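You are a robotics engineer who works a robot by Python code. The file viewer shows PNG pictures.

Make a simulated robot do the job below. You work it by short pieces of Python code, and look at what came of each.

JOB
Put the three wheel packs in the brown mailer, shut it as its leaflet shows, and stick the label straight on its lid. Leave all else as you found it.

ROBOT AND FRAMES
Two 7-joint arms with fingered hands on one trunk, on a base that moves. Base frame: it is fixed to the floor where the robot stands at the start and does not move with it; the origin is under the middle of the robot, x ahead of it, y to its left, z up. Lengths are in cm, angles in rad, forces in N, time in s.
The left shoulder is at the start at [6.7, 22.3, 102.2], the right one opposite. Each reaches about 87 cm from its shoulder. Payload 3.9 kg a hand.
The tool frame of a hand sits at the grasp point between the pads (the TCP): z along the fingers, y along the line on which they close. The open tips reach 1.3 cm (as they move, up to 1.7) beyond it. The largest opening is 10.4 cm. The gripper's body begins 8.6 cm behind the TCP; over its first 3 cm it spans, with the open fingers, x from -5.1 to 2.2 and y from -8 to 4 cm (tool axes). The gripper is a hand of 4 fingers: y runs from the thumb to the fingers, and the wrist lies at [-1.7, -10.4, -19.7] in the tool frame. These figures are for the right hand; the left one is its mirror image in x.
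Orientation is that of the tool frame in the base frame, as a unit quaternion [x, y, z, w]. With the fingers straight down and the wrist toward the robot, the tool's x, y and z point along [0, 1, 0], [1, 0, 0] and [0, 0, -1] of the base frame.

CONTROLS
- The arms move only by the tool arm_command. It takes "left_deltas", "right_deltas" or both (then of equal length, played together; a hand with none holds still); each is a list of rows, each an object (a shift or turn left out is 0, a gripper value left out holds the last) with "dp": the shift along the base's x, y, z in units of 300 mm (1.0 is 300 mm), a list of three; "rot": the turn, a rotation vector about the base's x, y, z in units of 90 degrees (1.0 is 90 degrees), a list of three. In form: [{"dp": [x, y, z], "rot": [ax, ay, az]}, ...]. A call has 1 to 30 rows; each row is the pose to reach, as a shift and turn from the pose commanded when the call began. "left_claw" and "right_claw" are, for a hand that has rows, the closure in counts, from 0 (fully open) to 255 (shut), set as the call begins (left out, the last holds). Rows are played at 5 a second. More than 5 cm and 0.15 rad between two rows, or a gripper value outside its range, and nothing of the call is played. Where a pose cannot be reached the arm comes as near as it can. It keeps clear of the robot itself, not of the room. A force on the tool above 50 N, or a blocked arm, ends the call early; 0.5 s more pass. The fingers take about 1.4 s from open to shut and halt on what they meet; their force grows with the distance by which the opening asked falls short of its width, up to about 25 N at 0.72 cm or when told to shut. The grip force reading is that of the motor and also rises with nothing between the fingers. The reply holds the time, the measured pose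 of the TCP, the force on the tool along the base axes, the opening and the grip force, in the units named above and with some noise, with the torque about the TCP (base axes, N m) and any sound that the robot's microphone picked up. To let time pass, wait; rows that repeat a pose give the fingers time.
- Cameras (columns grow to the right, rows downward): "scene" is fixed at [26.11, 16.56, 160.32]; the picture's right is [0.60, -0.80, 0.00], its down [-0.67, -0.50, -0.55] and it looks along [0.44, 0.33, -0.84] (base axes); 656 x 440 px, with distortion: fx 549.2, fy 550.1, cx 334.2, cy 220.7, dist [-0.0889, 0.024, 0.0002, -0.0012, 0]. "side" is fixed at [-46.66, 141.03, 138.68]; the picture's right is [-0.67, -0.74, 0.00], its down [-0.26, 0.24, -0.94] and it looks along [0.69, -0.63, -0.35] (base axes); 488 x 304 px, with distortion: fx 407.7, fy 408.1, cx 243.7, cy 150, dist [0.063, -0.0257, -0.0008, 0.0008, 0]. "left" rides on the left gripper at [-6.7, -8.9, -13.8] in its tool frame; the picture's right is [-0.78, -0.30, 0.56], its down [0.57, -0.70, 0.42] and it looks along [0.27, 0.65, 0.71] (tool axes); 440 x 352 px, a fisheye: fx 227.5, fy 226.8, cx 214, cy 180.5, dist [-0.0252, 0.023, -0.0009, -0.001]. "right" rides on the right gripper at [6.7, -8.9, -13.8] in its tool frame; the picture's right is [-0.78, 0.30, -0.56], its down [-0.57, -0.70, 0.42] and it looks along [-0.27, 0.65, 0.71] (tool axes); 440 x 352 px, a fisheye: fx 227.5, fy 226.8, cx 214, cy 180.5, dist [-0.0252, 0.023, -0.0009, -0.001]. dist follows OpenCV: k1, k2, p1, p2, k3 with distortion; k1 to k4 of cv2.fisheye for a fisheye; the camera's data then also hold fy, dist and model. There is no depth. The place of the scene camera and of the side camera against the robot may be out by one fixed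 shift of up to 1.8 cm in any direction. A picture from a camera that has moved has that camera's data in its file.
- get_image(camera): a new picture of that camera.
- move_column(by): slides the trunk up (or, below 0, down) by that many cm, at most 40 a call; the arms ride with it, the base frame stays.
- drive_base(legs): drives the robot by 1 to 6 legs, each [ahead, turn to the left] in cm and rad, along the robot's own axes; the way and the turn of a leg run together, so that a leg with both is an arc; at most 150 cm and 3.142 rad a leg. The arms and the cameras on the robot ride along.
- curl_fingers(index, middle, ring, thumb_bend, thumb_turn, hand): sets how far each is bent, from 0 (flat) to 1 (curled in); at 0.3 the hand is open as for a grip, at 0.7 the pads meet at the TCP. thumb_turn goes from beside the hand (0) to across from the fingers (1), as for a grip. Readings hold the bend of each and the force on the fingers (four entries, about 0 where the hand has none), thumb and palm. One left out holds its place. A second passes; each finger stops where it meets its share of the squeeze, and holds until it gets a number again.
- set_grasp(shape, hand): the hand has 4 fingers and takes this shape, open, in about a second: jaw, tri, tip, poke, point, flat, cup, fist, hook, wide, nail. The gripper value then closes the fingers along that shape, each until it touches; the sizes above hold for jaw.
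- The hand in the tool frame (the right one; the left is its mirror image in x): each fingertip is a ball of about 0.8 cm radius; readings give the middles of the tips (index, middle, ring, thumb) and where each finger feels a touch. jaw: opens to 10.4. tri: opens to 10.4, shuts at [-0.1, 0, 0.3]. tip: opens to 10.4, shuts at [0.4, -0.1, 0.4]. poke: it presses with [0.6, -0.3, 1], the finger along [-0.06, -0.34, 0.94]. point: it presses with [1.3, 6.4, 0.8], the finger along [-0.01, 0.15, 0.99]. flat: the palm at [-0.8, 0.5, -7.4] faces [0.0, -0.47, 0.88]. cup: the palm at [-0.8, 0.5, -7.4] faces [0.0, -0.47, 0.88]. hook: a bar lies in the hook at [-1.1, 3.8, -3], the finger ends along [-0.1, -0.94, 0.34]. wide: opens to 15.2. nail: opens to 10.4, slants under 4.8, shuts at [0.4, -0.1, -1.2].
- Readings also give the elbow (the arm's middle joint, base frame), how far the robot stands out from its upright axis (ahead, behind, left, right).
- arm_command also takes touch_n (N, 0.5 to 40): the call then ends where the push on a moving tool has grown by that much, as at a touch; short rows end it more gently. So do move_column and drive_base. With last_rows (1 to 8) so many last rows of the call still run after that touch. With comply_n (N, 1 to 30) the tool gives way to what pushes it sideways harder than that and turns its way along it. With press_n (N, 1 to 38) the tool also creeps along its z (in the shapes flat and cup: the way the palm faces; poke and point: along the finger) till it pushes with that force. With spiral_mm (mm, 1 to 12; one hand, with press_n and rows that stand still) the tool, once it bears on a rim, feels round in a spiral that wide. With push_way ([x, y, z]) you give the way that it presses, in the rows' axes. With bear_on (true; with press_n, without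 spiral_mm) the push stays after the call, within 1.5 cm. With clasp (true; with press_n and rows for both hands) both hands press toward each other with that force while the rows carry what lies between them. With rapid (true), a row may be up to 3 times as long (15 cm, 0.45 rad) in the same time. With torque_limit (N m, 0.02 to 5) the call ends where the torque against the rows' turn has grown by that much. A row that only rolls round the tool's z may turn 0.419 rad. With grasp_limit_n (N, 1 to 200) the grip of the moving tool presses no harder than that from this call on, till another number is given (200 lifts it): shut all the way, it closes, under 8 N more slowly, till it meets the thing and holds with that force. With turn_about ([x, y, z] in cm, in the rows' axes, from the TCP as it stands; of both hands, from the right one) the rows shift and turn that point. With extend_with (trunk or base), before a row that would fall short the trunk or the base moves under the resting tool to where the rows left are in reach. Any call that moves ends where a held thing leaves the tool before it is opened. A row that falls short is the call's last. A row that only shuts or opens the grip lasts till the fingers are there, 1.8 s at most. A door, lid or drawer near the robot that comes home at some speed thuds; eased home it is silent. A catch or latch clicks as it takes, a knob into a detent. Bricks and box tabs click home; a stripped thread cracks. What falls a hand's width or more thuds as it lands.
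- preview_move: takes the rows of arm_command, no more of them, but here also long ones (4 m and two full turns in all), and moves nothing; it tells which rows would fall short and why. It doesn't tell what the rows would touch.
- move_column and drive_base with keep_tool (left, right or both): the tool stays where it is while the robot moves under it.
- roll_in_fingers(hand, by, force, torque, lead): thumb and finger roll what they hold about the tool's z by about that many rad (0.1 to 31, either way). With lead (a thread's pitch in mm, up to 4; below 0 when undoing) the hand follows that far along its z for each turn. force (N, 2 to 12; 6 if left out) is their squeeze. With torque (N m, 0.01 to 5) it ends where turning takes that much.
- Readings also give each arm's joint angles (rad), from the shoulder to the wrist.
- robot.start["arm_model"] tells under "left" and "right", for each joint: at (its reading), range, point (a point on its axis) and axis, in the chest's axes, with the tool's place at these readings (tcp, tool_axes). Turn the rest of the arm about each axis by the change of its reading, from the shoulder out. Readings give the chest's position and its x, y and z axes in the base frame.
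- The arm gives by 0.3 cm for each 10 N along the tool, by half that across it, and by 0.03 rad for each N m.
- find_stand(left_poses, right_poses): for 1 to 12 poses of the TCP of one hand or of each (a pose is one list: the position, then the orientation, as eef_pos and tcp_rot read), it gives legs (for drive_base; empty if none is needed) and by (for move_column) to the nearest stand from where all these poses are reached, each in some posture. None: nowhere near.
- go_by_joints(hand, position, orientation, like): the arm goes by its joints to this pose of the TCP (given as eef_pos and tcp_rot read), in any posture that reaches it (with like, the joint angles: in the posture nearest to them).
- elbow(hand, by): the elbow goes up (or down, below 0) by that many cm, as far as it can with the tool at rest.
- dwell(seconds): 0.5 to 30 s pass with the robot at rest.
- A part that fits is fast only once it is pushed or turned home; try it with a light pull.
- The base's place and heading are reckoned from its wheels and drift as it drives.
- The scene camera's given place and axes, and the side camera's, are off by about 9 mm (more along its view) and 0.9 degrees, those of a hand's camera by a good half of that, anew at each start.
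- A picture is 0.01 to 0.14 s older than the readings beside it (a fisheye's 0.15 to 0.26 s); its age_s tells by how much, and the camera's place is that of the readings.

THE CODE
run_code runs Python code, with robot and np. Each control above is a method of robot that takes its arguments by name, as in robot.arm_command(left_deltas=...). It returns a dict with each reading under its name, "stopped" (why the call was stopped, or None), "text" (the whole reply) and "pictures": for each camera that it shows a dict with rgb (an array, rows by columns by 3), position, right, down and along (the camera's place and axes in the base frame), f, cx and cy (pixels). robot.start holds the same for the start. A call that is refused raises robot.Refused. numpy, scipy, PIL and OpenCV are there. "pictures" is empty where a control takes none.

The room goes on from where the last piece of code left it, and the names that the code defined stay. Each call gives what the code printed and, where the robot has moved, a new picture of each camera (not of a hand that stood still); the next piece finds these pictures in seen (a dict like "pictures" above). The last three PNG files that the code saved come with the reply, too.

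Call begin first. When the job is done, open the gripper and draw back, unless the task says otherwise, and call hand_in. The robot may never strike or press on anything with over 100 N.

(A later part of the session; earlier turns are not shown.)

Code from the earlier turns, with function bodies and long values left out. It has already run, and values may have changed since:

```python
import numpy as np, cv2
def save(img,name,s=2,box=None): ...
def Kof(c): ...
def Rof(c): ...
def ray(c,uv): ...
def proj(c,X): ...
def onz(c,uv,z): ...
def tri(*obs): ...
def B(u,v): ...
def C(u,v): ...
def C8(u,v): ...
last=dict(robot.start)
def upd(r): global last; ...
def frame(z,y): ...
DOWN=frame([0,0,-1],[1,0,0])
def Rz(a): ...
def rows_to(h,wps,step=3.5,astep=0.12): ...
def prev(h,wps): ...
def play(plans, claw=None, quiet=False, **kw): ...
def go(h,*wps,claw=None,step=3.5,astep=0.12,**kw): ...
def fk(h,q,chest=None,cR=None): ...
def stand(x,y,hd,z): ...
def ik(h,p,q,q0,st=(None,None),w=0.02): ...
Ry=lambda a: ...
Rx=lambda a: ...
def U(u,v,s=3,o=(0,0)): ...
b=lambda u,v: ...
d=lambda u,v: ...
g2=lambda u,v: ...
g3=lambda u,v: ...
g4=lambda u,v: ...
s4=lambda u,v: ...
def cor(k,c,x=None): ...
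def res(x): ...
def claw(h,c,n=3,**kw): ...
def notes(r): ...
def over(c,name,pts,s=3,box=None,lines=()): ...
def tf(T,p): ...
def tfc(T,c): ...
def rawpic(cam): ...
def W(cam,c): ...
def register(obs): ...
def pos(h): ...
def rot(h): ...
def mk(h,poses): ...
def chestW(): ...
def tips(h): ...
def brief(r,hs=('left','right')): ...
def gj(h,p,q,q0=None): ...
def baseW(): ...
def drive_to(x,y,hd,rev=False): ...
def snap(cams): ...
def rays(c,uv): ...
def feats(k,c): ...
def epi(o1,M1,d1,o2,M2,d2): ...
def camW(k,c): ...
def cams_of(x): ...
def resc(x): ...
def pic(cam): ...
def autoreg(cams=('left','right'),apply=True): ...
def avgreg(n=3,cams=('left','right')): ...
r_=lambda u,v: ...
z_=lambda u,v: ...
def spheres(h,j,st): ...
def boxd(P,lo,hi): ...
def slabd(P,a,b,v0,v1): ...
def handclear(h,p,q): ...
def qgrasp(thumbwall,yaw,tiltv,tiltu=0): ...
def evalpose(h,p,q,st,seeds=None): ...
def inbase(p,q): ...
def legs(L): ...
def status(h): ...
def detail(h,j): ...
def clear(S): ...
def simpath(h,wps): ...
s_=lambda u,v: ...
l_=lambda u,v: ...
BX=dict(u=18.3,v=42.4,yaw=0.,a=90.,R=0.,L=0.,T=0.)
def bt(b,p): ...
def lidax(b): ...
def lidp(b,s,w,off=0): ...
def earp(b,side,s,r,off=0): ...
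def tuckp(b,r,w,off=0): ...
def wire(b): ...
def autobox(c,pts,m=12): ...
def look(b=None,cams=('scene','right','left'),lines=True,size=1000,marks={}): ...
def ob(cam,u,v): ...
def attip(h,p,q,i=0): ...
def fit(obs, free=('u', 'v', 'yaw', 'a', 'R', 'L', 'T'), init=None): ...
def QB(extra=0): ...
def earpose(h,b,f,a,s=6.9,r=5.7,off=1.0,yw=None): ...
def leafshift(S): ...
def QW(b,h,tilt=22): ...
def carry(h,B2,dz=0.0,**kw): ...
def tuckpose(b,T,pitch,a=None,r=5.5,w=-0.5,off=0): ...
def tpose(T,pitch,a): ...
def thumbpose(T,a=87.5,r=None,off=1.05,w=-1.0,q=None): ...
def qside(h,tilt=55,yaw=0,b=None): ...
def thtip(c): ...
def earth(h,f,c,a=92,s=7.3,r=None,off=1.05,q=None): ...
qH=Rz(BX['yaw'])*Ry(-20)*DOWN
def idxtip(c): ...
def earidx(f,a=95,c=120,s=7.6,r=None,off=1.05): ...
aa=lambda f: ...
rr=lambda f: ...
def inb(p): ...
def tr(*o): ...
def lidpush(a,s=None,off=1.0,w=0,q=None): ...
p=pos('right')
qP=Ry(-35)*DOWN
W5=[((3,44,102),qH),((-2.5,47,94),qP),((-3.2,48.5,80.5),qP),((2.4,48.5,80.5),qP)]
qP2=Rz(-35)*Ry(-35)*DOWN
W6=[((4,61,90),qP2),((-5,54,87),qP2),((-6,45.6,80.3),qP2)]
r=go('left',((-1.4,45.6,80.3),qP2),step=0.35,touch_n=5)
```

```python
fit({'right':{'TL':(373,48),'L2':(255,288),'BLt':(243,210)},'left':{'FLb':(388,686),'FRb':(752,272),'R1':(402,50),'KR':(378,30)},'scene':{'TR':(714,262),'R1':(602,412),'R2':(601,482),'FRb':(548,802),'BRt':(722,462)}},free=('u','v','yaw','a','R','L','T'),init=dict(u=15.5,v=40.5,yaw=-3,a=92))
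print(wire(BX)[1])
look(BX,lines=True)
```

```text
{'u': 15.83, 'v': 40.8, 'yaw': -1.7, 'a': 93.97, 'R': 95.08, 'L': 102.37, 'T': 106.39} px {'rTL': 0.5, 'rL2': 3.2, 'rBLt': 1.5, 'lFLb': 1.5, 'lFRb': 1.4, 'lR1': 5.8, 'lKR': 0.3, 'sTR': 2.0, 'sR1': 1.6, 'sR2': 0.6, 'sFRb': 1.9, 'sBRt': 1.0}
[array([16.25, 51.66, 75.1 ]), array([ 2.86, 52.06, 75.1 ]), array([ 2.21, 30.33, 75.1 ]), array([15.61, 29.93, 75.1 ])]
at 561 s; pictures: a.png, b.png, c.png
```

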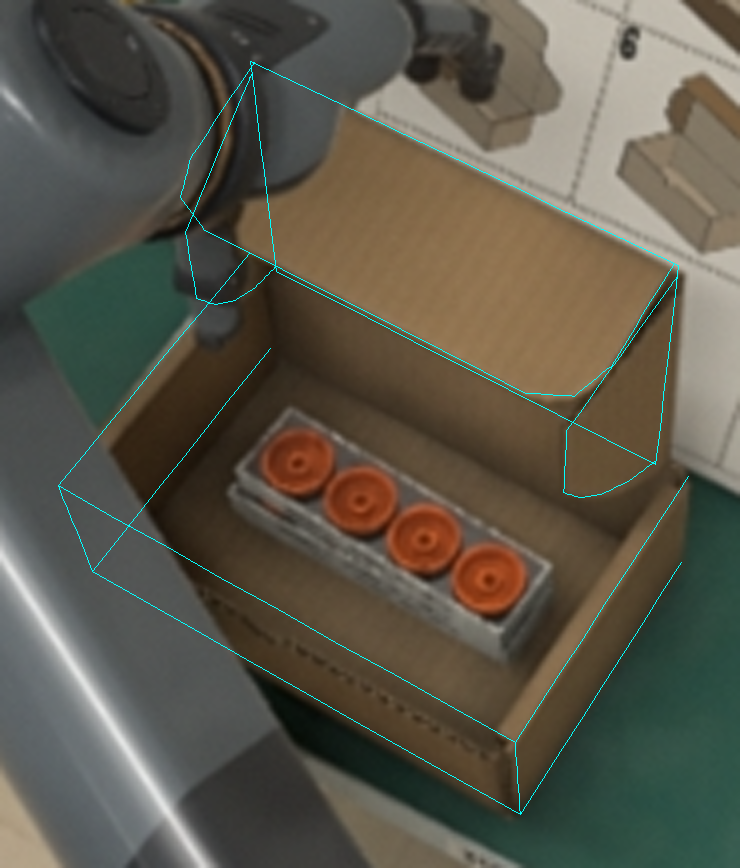

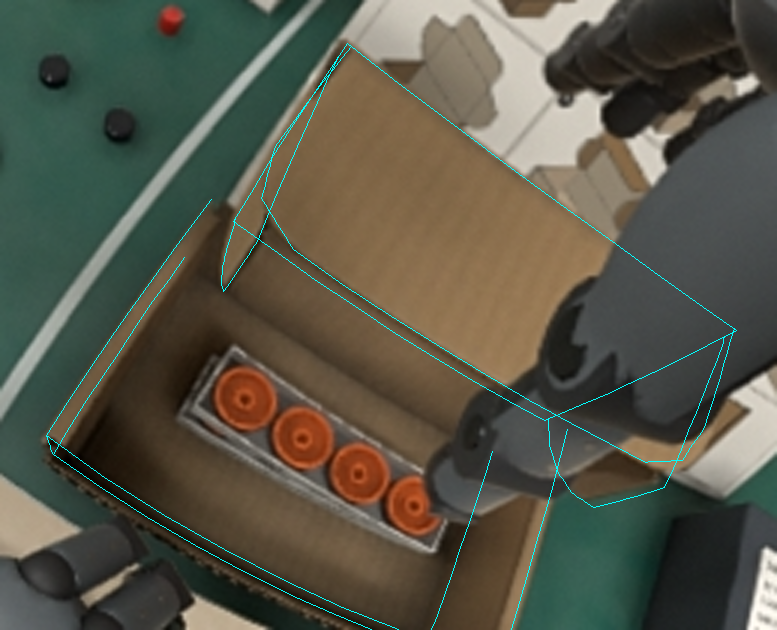

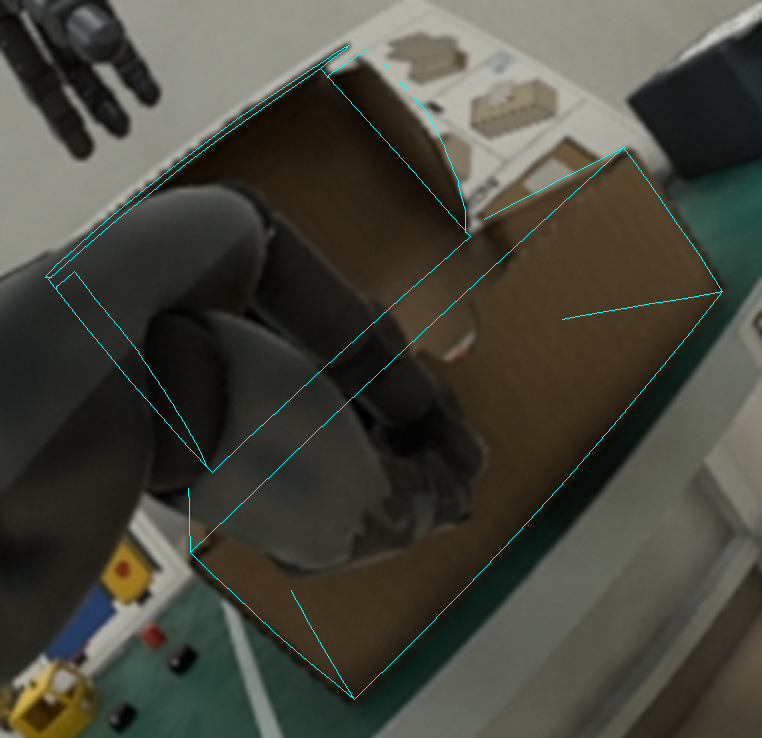

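```python
r=go('left',((-4,47,81),qP2),((-4,54,87),qP2),((4,61,90),qP2),((8,59.5,85.5),QW(BX,'left')));notes(r)
qF=Rz(BX['yaw'])*Ry(-18)*DOWN
r=go('right',((6,41.5,103),qF))
r=upd(robot.set_grasp(shape='flat',hand='right'));brief(r,['right']);notes(r)
print(last['right_fingertips'],tips('right').round(1))
save(pic('right')['rgb'],'a.png',2,(0,0,440,352));save(pic('left')['rgb'],'b.png',2,(0,0,440,352));save(pic('side')['rgb'],'c.png',5,(170,40,330,200))
```

```text
t 565.4 stopped=None
 left p[ 7.89 59.61 85.5 ] z[-0.01 -0.38 -0.93] y[-0.02 -0.93  0.38] F[-0.1  0.  -0.6] w0.00 g14.2 ff[0.0, 0.0, 0.0, 0.0, 0.1, 0.0]
   > left joints allow a turn about the tool's z of: [2.269, -0.873]
t 566.5 stopped=None
 right p[  6.12  41.31 103.09] z[ 0.31 -0.01 -0.95] y[ 0.95 -0.04  0.31] F[ 0.1 -0.2  0. ] w10.36 g0.1 ff[0.0, 0.0, 0.1, 0.0, 0.0, 0.0]
t 567.4 stopped=None
 right p[  6.14  41.33 103.11] z[ 0.31 -0.01 -0.95] y[ 0.95 -0.04  0.31] F[ 0.3 -0.5  0.3] w0.00 g0.0 ff[0.1, 0.0, 0.0, 0.1, 0.0, 0.0]
[[1.66, 9.16, -1.86], [-1.11, 10.11, -1.52], [-3.8, 9.28, -1.84], [5.05, 5.05, -4.35]] [[ 14.3  42.7 107.7]
 [ 15.2  39.9 107.7]
 [ 14.3  37.2 107.7]
 [  9.8  46.2 108.8]]
at 567 s; pictures: scene, right, left, side, a.png, b.png, c.png
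```

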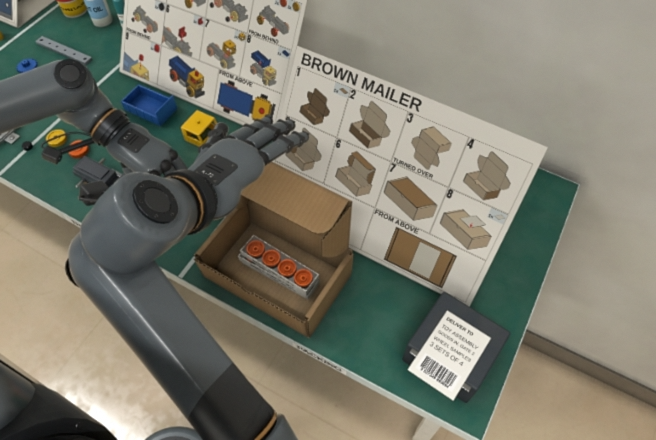

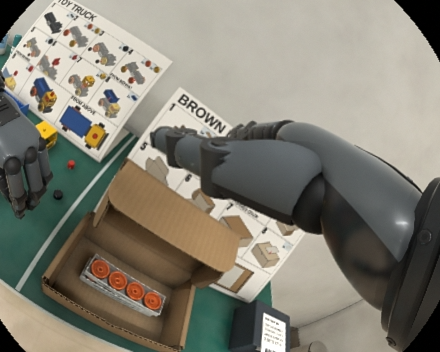

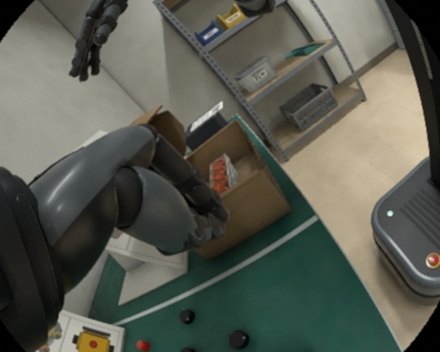

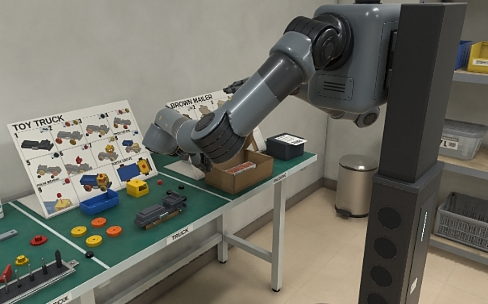

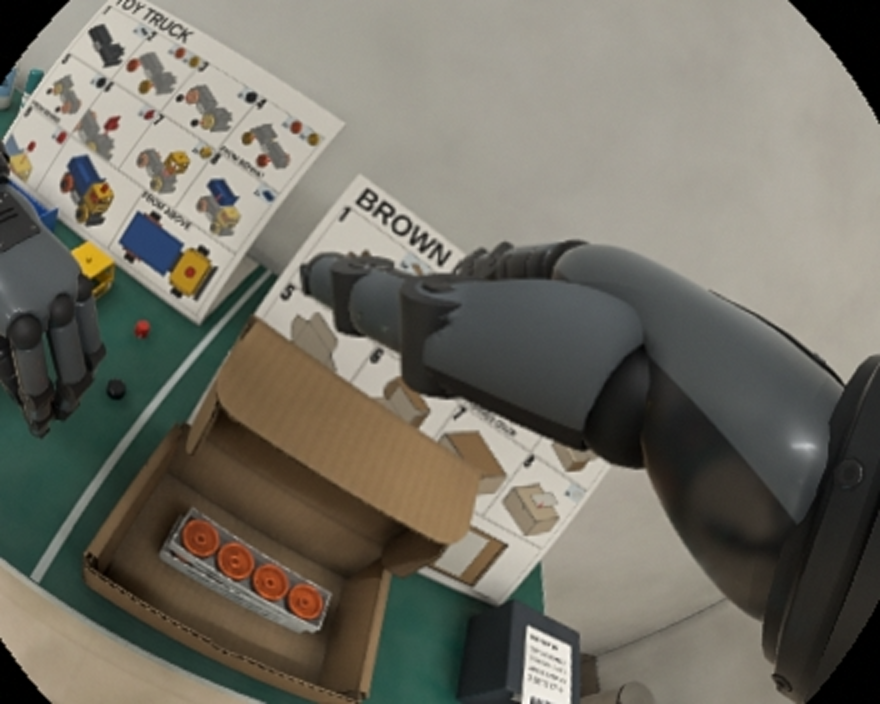

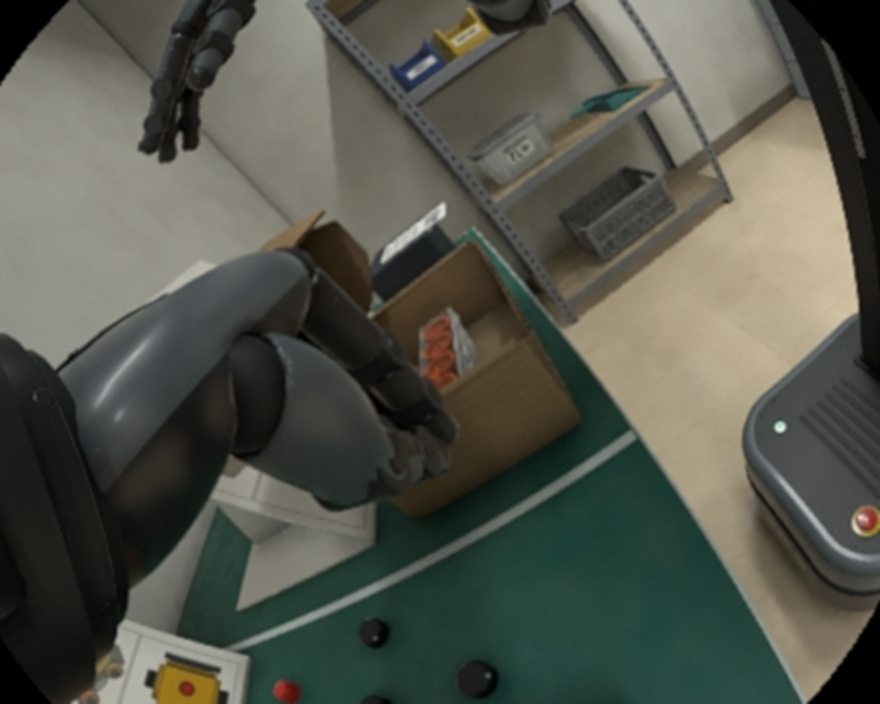

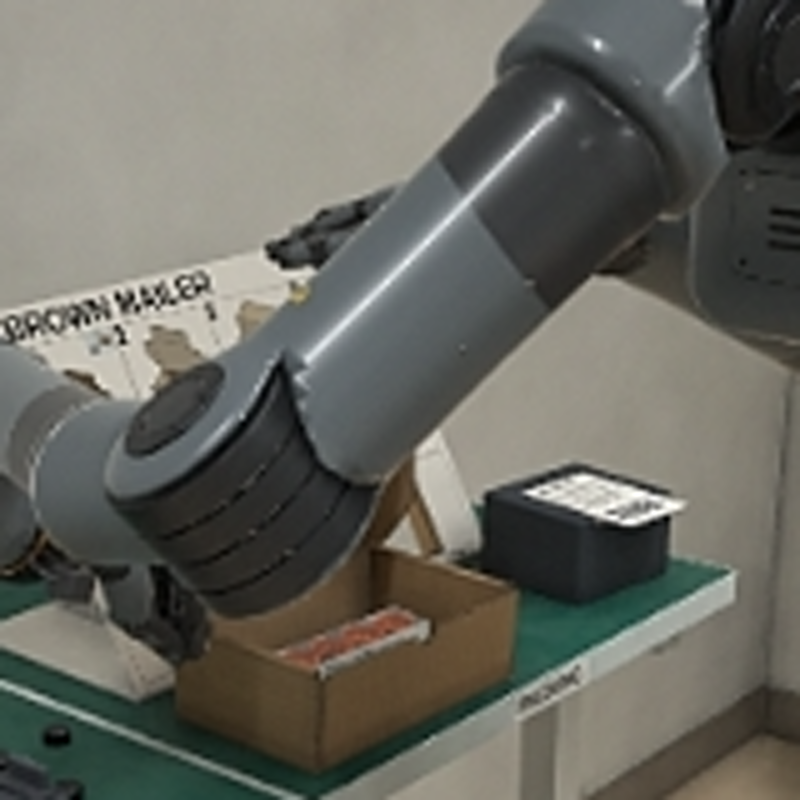

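```python
cF=np.array([-1.1,7.05,-2.15])
def edgepose(a,dr=0,w=0,q=None):
    q=qF if q is None else q
    return lidp(dict(BX,a=a),13.15+dr,w,0.15)-q.apply(cF),q
p0,_=edgepose(94)
W7=[(p0+[0,0,2],qF)]+[edgepose(a) for a in (94,75,55,35,15,0)]
prev('right',W7);simpath('right',W7)
r=go('right',(p0+[0,0,1.8],qF),step=2.5)
r=go('right',(p0+[0,0,-1.0],qF),step=0.2,touch_n=2);notes(r);print(p0)
look(BX,lines=False)
```

```text
every row is in reach
right fingertips at the last pose, as now bent (base frame): [[49.9, 50.1, 82.8], [51.1, 47.5, 82.7], [50.5, 44.8, 82.9], [44.9, 52.9, 84.0]]
[ 7.7 41.6 99.8] e0.0 [ 0.2   0.35 -1.02  2.18 -0.51 -1.54  1.08] [-24.  13. 101.] {'wall': 44.3, 'leaf': 19.2, 'strut': 19.4}
[ 9.3 41.8 96.6] e0.0 [ 0.2   0.36 -1.02  2.08 -0.51 -1.44  1.13] [-24.  13. 101.] {'wall': 42.7, 'leaf': 16.2, 'strut': 16.9}
[10.9 42.  93.3] e0.0 [ 0.21  0.36 -1.02  1.97 -0.52 -1.34  1.19] [-24.  13. 101.] {'wall': 41.1, 'leaf': 13.2, 'strut': 14.8}
[10.9 42.  91.3] e0.0 [ 0.19  0.37 -1.04  1.92 -0.54 -1.3   1.23] [-24.  13. 101.] {'wall': 41.1, 'leaf': 12.2, 'strut': 14.8}
[ 6.6 42.2 90.9] e0.0 [ 0.11  0.4  -1.1   2.   -0.63 -1.33  1.26] [-27.  12. 101.] {'wall': 45.4, 'leaf': 15.7, 'strut': 19.2}
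[ 2.4 42.3 89. ] e0.0 [ 0.03  0.44 -1.18  2.02 -0.73 -1.33  1.33] [-30.  11. 101.] {'wall': 49.6, 'leaf': 18.3, 'strut': 23.5}
[-0.9 42.4 85.8] e0.0 [-0.03  0.47 -1.24  1.97 -0.83 -1.3   1.44] [-32.  10. 101.] {'wall': 52.9, 'leaf': 19.5, 'strut': 27.2}
[-2.8 42.5 81.7] e0.0 [-0.05  0.48 -1.29  1.87 -0.9  -1.25  1.56] [-33.  10. 101.] {'wall': 54.8, 'leaf': 19.1, 'strut': 30.2}
[-3.3 42.5 78.3] e0.0 [-0.05  0.46 -1.3   1.75 -0.94 -1.2   1.65] [-32.  10. 101.] {'wall': 55.3, 'leaf': 18.0, 'strut': 31.7}
t 568.9 stopped=None
 right p[10.79 42.32 93.2 ] z[ 0.31 -0.01 -0.95] y[ 0.95 -0.03  0.31] F[-0.9 -0.5 -0.5] w0.00 g0.1 ff[0.0, 0.0, 0.1, 0.0, 0.1, 0.1]
t 572.4 stopped=stopped in row 15 (right hand): the force on the tool changed by as much as was asked; the commanded pose now lies on the row's line, as far along as the tool got
 right p[10.92 41.99 90.46] z[ 0.31 -0.01 -0.95] y[ 0.95 -0.03  0.31] F[-0.5  0.1  1. ] w0.00 g0.1 ff[0.0, 0.0, 0.1, 0.1, 0.0, 0.1]
   > right joints allow a turn about the tool's z of: [0.873, -5.411]
   > stopped in row 15 (right hand): the force on the tool changed by as much as was asked; the commanded pose now lies on the row's line, as far along as the tool got
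[10.89 42.05 91.28]
at 572 s; pictures: scene, right, side, a.png, b.png, c.png
```

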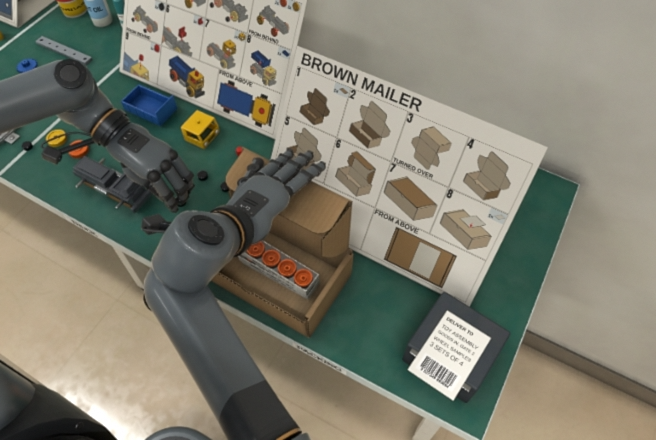

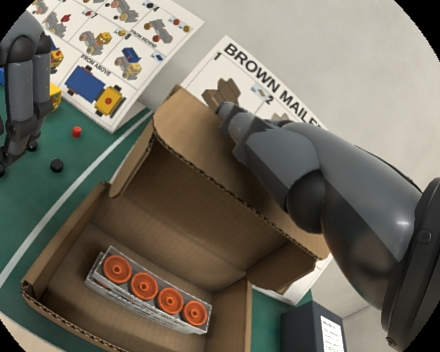

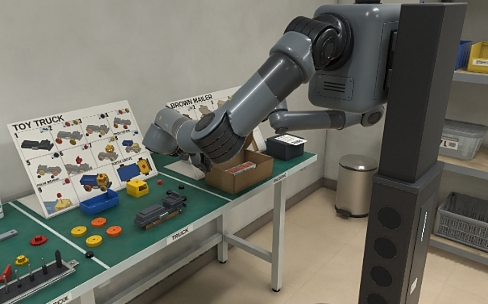

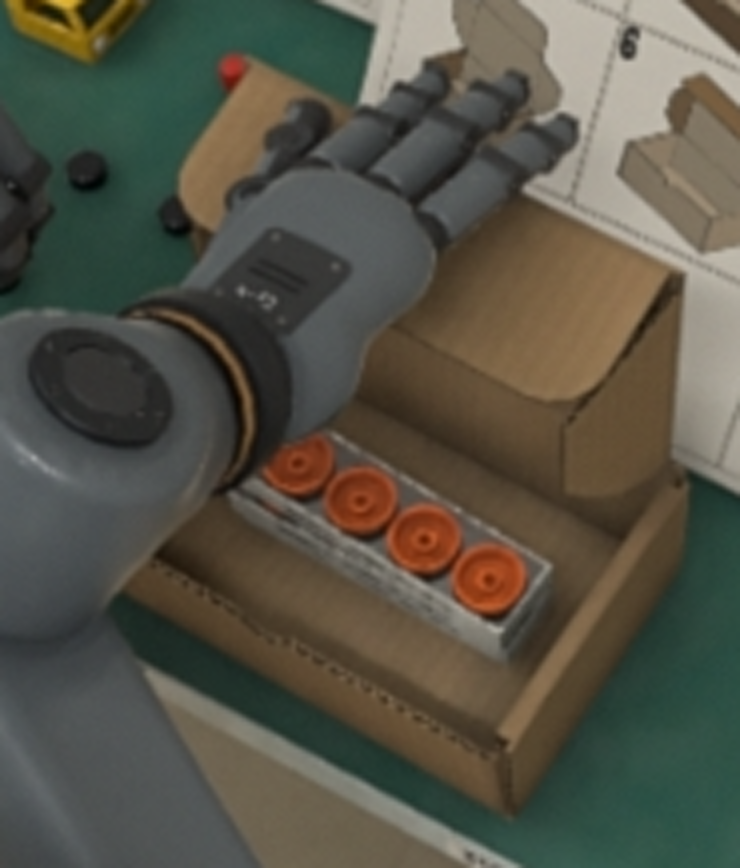

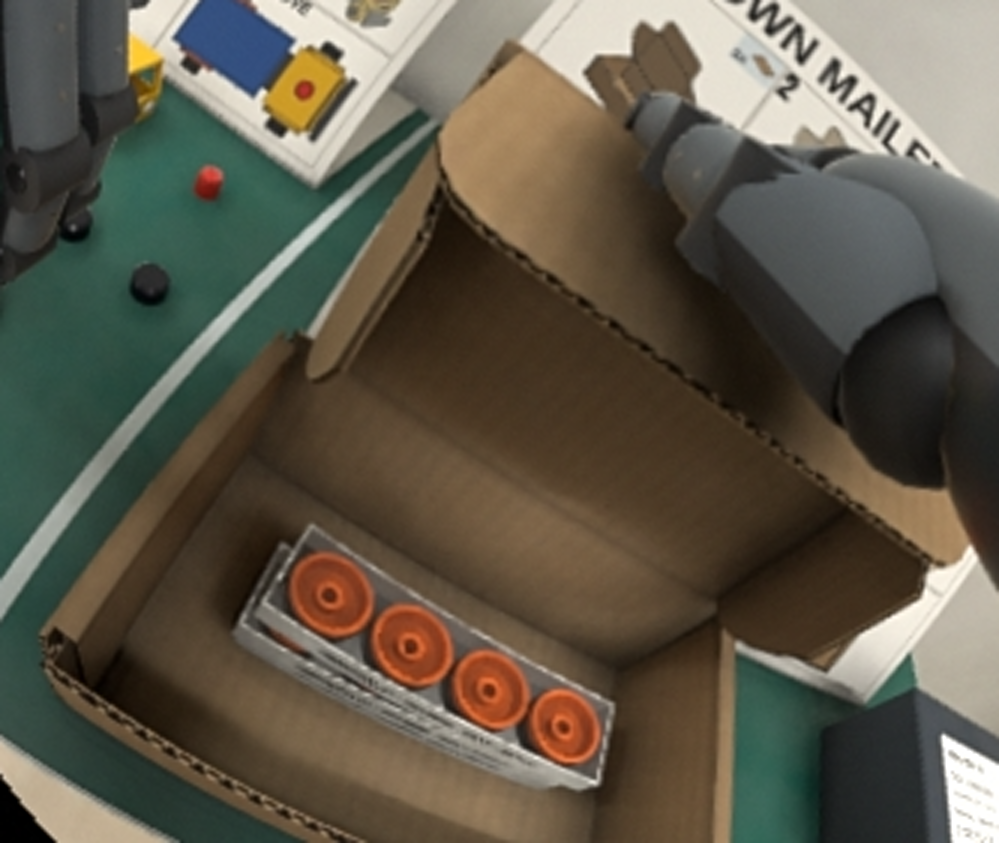

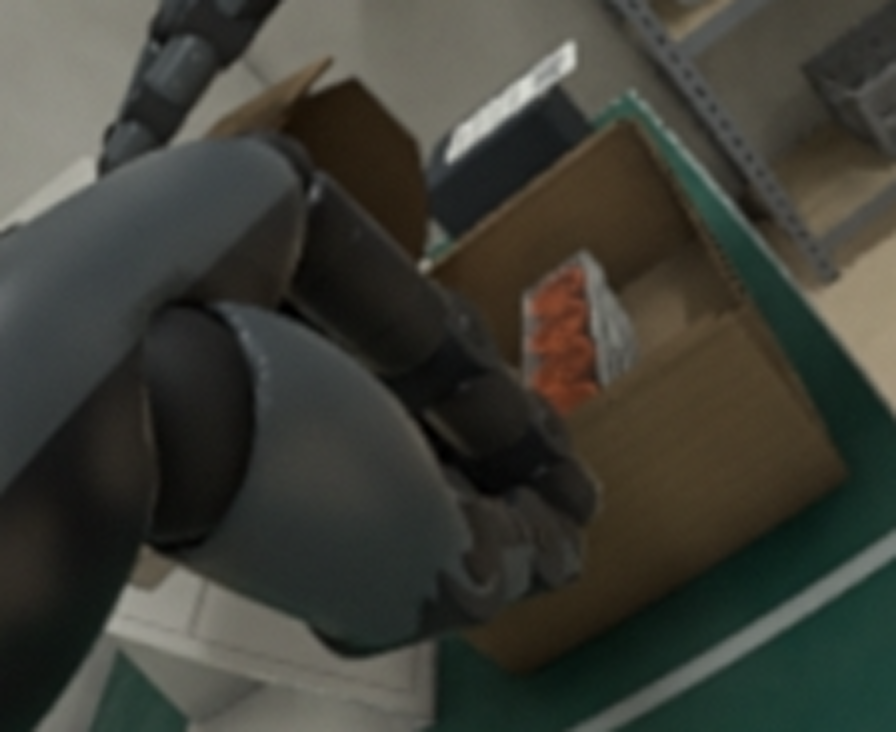

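```python
r=upd(robot.arm_command(right_deltas=[{}]*7,press_n=4,push_way=[0,0,-1]));brief(r,['right']);notes(r)
print([l for l in r['text'].split('\n') if l.startswith('right_') and ('touch' in l or 'finger' in l)])
dF=pos('right')-edgepose(94)[0];print(dF)
r=go('right',*[(edgepose(a)[0]+dF,qF) for a in (90,85,80,76)],step=0.35,press_n=4,push_way=[0,0,-1]);notes(r);print(pos('right')-edgepose(76)[0])
look(dict(BX,a=76),lines=True)
```

```text
t 574.3 stopped=None
 right p[10.95 41.99 89.59] z[ 0.31 -0.01 -0.95] y[ 0.95 -0.03  0.31] F[0.1 0.3 2.9] w9.60 g0.1 ff[0.9, 0.0, 0.6, 0.0, 0.6, 0.1]
   > right joints allow a turn about the tool's z of: [0.873, -5.411]
['right_finger forces: [0.9, 0.0, 0.6, 0.0, 0.6, 0.1]', 'right_fingertips: [[1.76, 9.54, -2.46], [-1.15, 10.55, -1.91], [-3.91, 9.77, -2.41], [4.07, 5.6, -4.72]]', 'right_touch: [[1.45, 7.28, -3.84], -, [-3.69, 7.16, -3.83], [4.33, 5.67, -3.88]]']
[ 0.05 -0.06 -1.69]
t 577.6 stopped=None
 right p[ 6.94 42.08 89.06] z[ 0.31 -0.01 -0.95] y[ 0.95 -0.02  0.31] F[0.2 0.9 2.8] w9.60 g0.1 ff[2.6, 0.2, 0.0, 0.0, 0.0, 0.0]
   > right joints allow a turn about the tool's z of: [0.873, -5.76]
[ 0.15 -0.09 -1.91]
at 578 s; pictures: scene, right, side, a.png, b.png, c.png
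```

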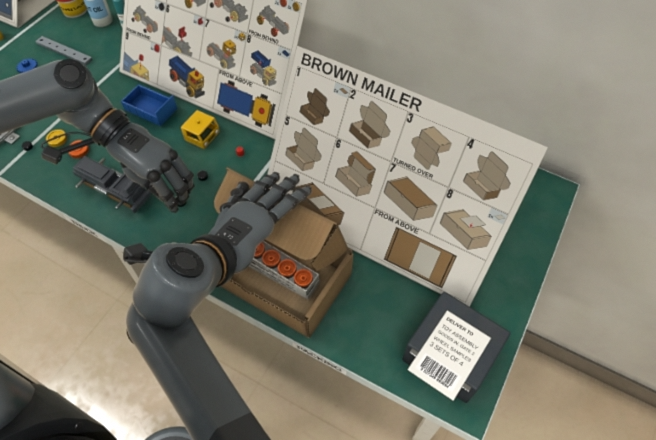

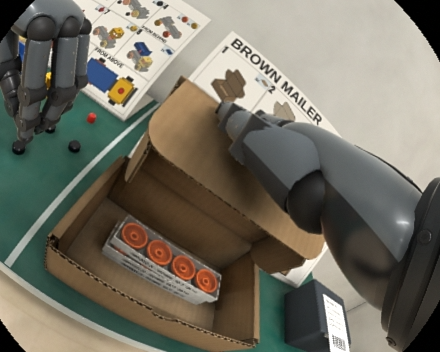

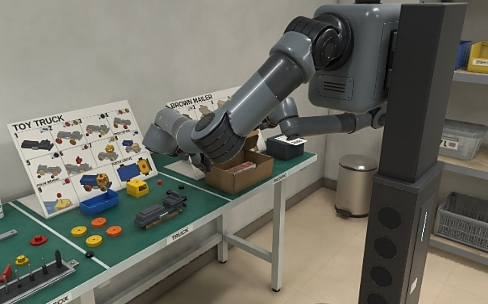

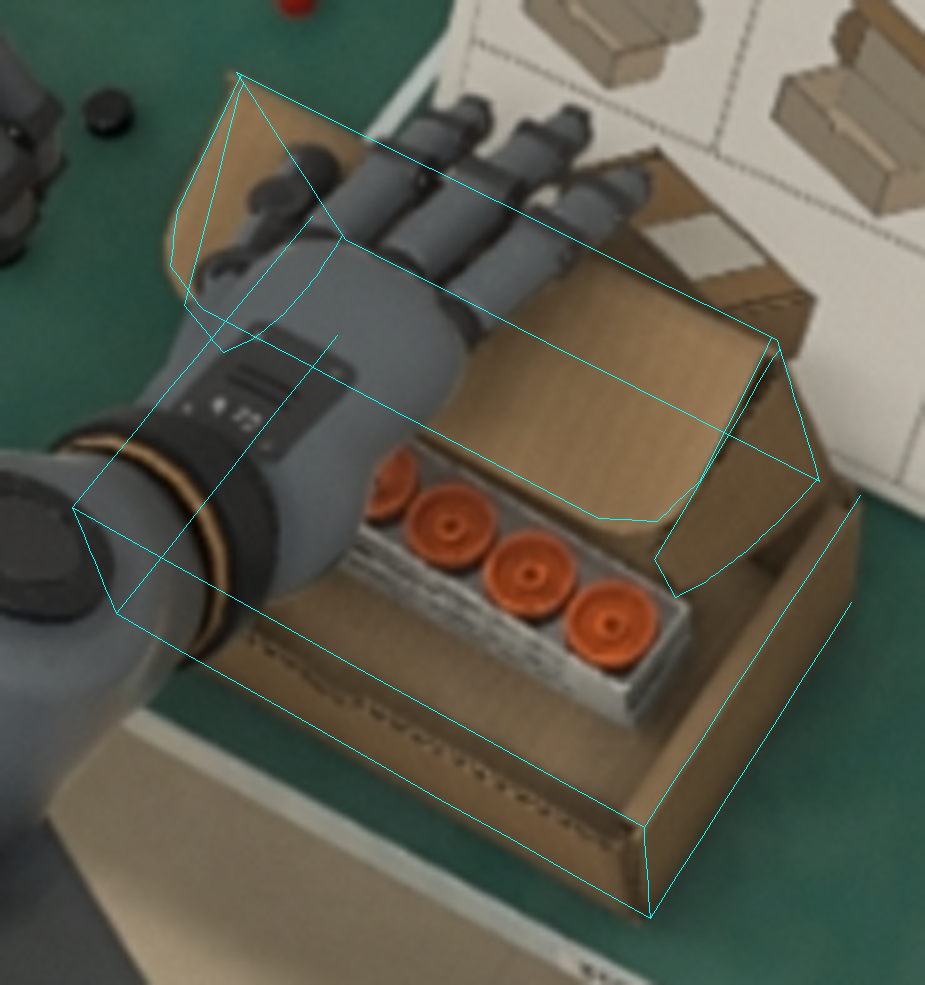

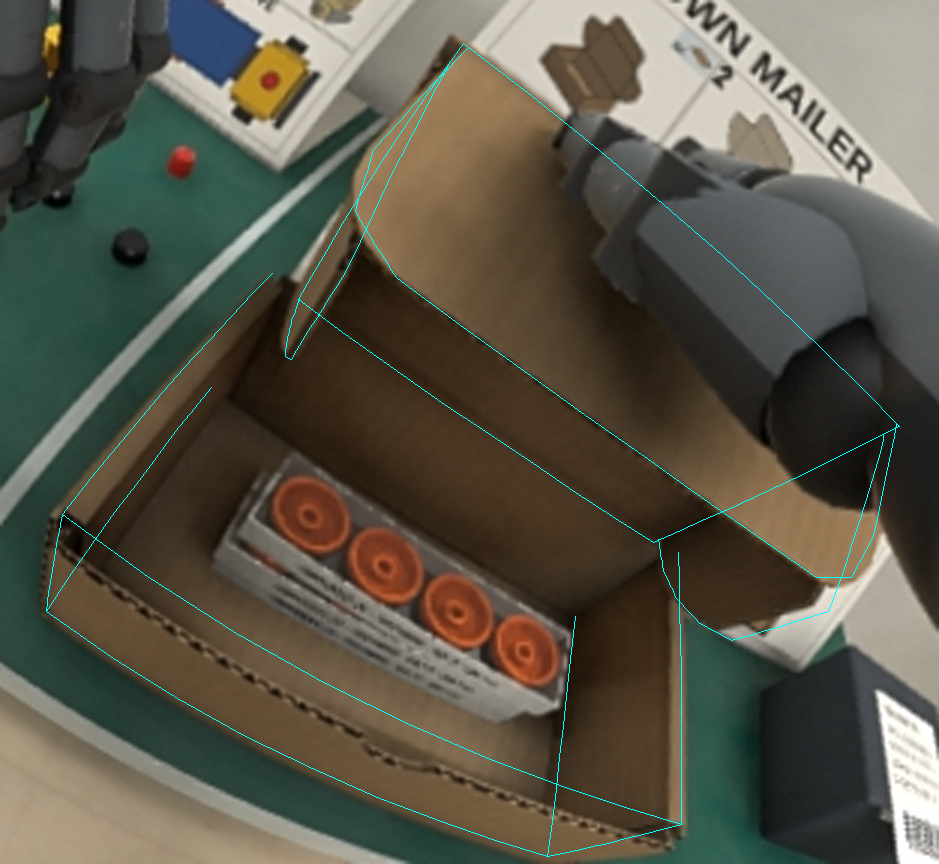

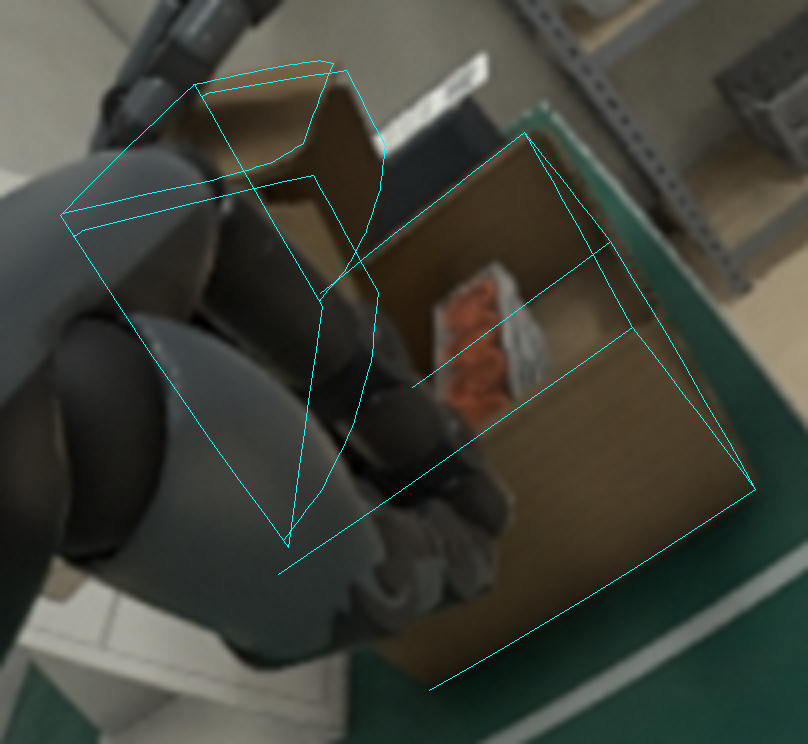

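```python
dF=pos('right')-edgepose(76)[0];dF[:2]=0
r=go('right',*[(edgepose(a)[0]+dF,qF) for a in (72,68,64)],step=0.35,press_n=3.5,push_way=[0,0,-1]);print(pos('right')-edgepose(64)[0])
dF=pos('right')-edgepose(64)[0];dF[:2]=0
r=go('right',*[(edgepose(a,dr=d)[0]+dF,qF) for a,d in ((60,0.03),(55,0.08),(50,0.12),(45,0.15))],step=0.35);notes(r)
print([l for l in r['text'].split('\n') if l.startswith('right_') and ('touch' in l or 'finger' in l)])
look(dict(BX,a=45),lines=True)
```

```text
t 580.1 stopped=None
 right p[ 4.22 42.28 88.34] z[ 0.3  -0.01 -0.95] y[ 0.95 -0.03  0.3 ] F[ 0.6 -0.6  3.6] w9.60 g0.0 ff[1.6, 0.0, 1.4, 0.0, 0.0, 0.0]
[ 0.02  0.03 -1.72]
t 583.7 stopped=None
 right p[ 0.42 42.33 86.04] z[ 0.31 -0.01 -0.95] y[ 0.95 -0.03  0.31] F[-1.1 -0.4  2.8] w0.03 g0.0 ff[2.8, 0.1, 0.0, 0.0, 0.0, 0.1]
   > right joints allow a turn about the tool's z of: [1.047, -2.269]
['right_finger forces: [2.8, 0.1, 0.0, 0.0, 0.0, 0.1]', 'right_fingertips: [[1.69, 9.61, -2.45], [-1.15, 10.55, -1.91], [-3.89, 9.87, -2.41], [4.07, 5.6, -4.72]]', 'right_touch: [[1.55, 7.01, -3.41], -, -, -]']
at 584 s; pictures: scene, right, side, a.png, b.png, c.png
```

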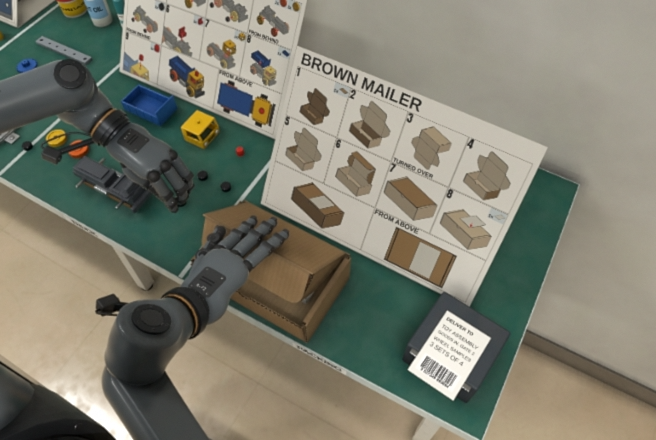

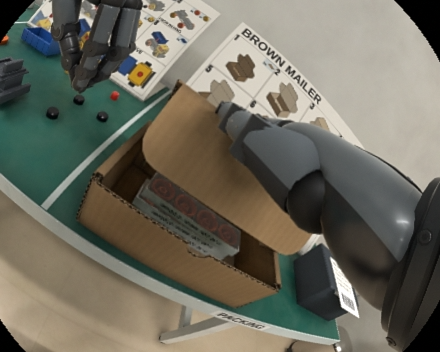

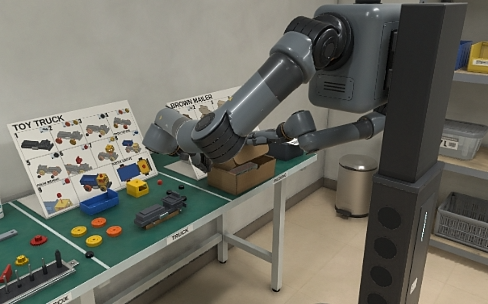

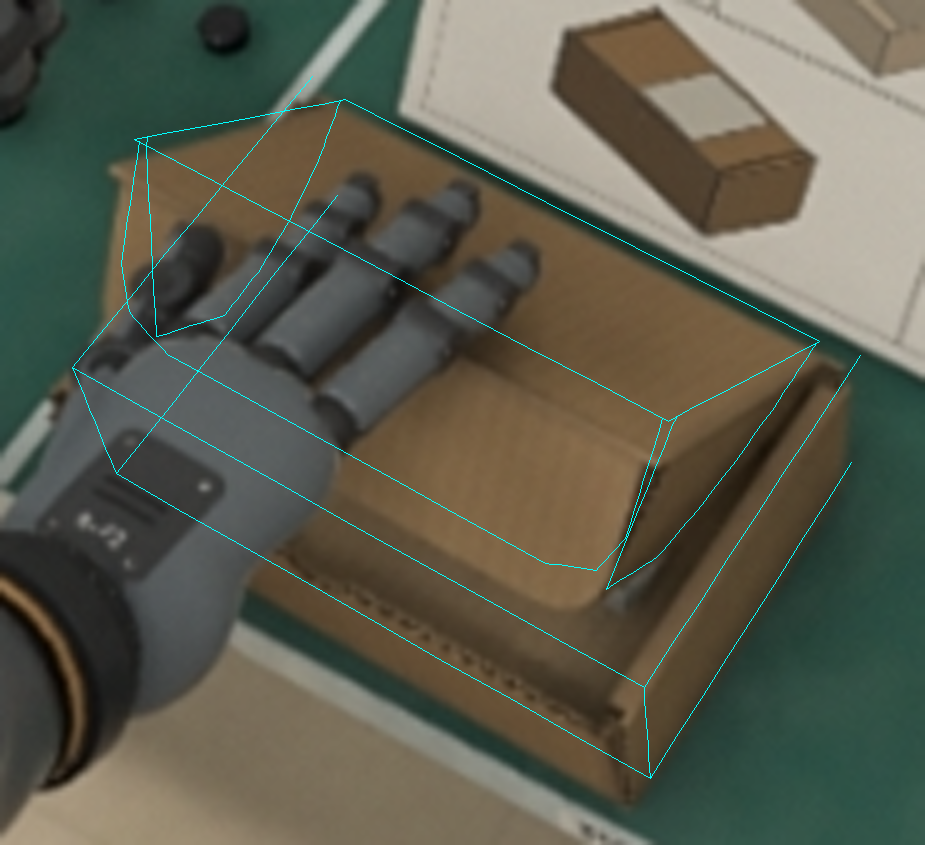

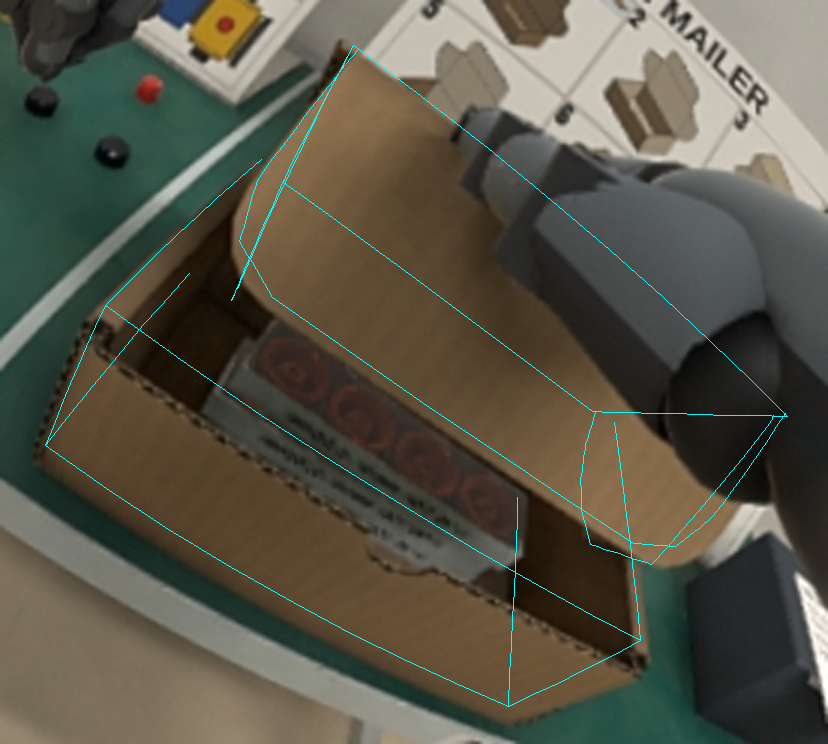

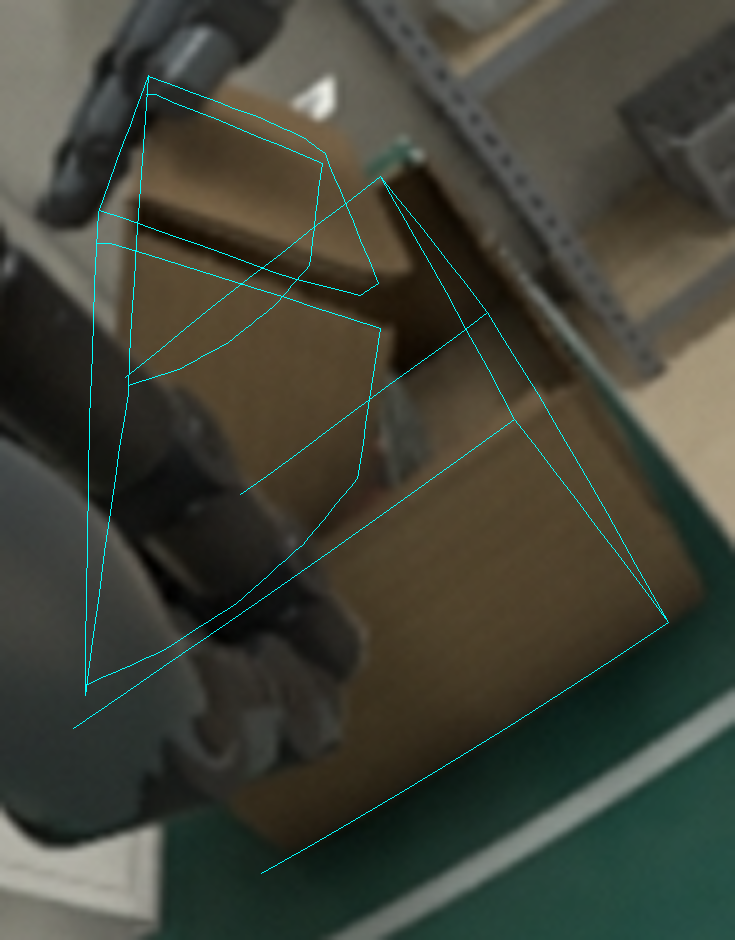

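```python
fit({'right':{'TL':(340,40),'FLb':(36,460),'FRb':(515,722)},'left':{'FLb':(705,592),'BLb':(285,850),'TL':(128,205),'L1':(392,330)},'scene':{'TR':(658,466),'TL':(110,168),'FRb':(630,802),'BRt':(850,372)}},free=('u','v','yaw','a'),init=dict(u=15,a=46))
print(wire(BX)[1]);print(pos('right')+rot('right').apply([1.55,7.01,-3.41]),lidp(BX,13.15,2.6,0.15))
```

```text
{'u': 15.0, 'v': 40.75, 'yaw': -1.9, 'a': 44.45, 'R': 95.08, 'L': 102.37, 'T': 106.39} px {'rTL': 3.6, 'rFLb': 0.4, 'rFRb': 2.6, 'lFLb': 3.4, 'lBLb': 1.8, 'lTL': 3.3, 'lL1': 5.5, 'sTR': 3.3, 'sTL': 1.8, 'sFRb': 1.4, 'sBRt': 1.4}
[array([15.46, 51.61, 75.1 ]), array([ 2.07, 52.05, 75.1 ]), array([ 1.35, 30.33, 75.1 ]), array([14.74, 29.88, 75.1 ])]
[ 6.06 43.68 91.48] [ 5.81 43.66 91.72]
at 584 s; pictures: none, as the robot has not moved
```

```python
dF=pos('right')-edgepose(44.5)[0];print(dF)
r=go('right',*[(edgepose(a,dr=d)[0]+dF,qF) for a,d in ((40,-0.1),(35,-0.2),(30,-0.3),(24,-0.4))],step=0.35,touch_n=5);notes(r)
print([l for l in r['text'].split('\n') if l.startswith('right_') and ('touch' in l or 'finger' in l)])
look(dict(BX,a=24),lines=False)
```

```text
[ 0.7  -0.   -1.46]
t 587.3 stopped=None
 right p[-1.9  42.31 81.81] z[ 0.31 -0.01 -0.95] y[ 0.95 -0.03  0.31] F[ 0.6 -0.2  1.4] w0.03 g0.1 ff[1.2, 0.1, 0.5, 0.1, 0.1, 0.1]
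   > right joints allow a turn about the tool's z of: [1.047, -2.618]
['right_finger forces: [1.2, 0.1, 0.5, 0.1, 0.1, 0.1]', 'right_fingertips: [[1.66, 9.59, -2.49], [-1.15, 10.55, -1.91], [-3.89, 9.87, -2.41], [4.07, 5.6, -4.72]]', 'right_touch: [[1.66, 9.18, -1.99], -, [-3.79, 7.37, -3.61], -]']
at 587 s; pictures: scene, right, side, a.png, b.png, c.png
```

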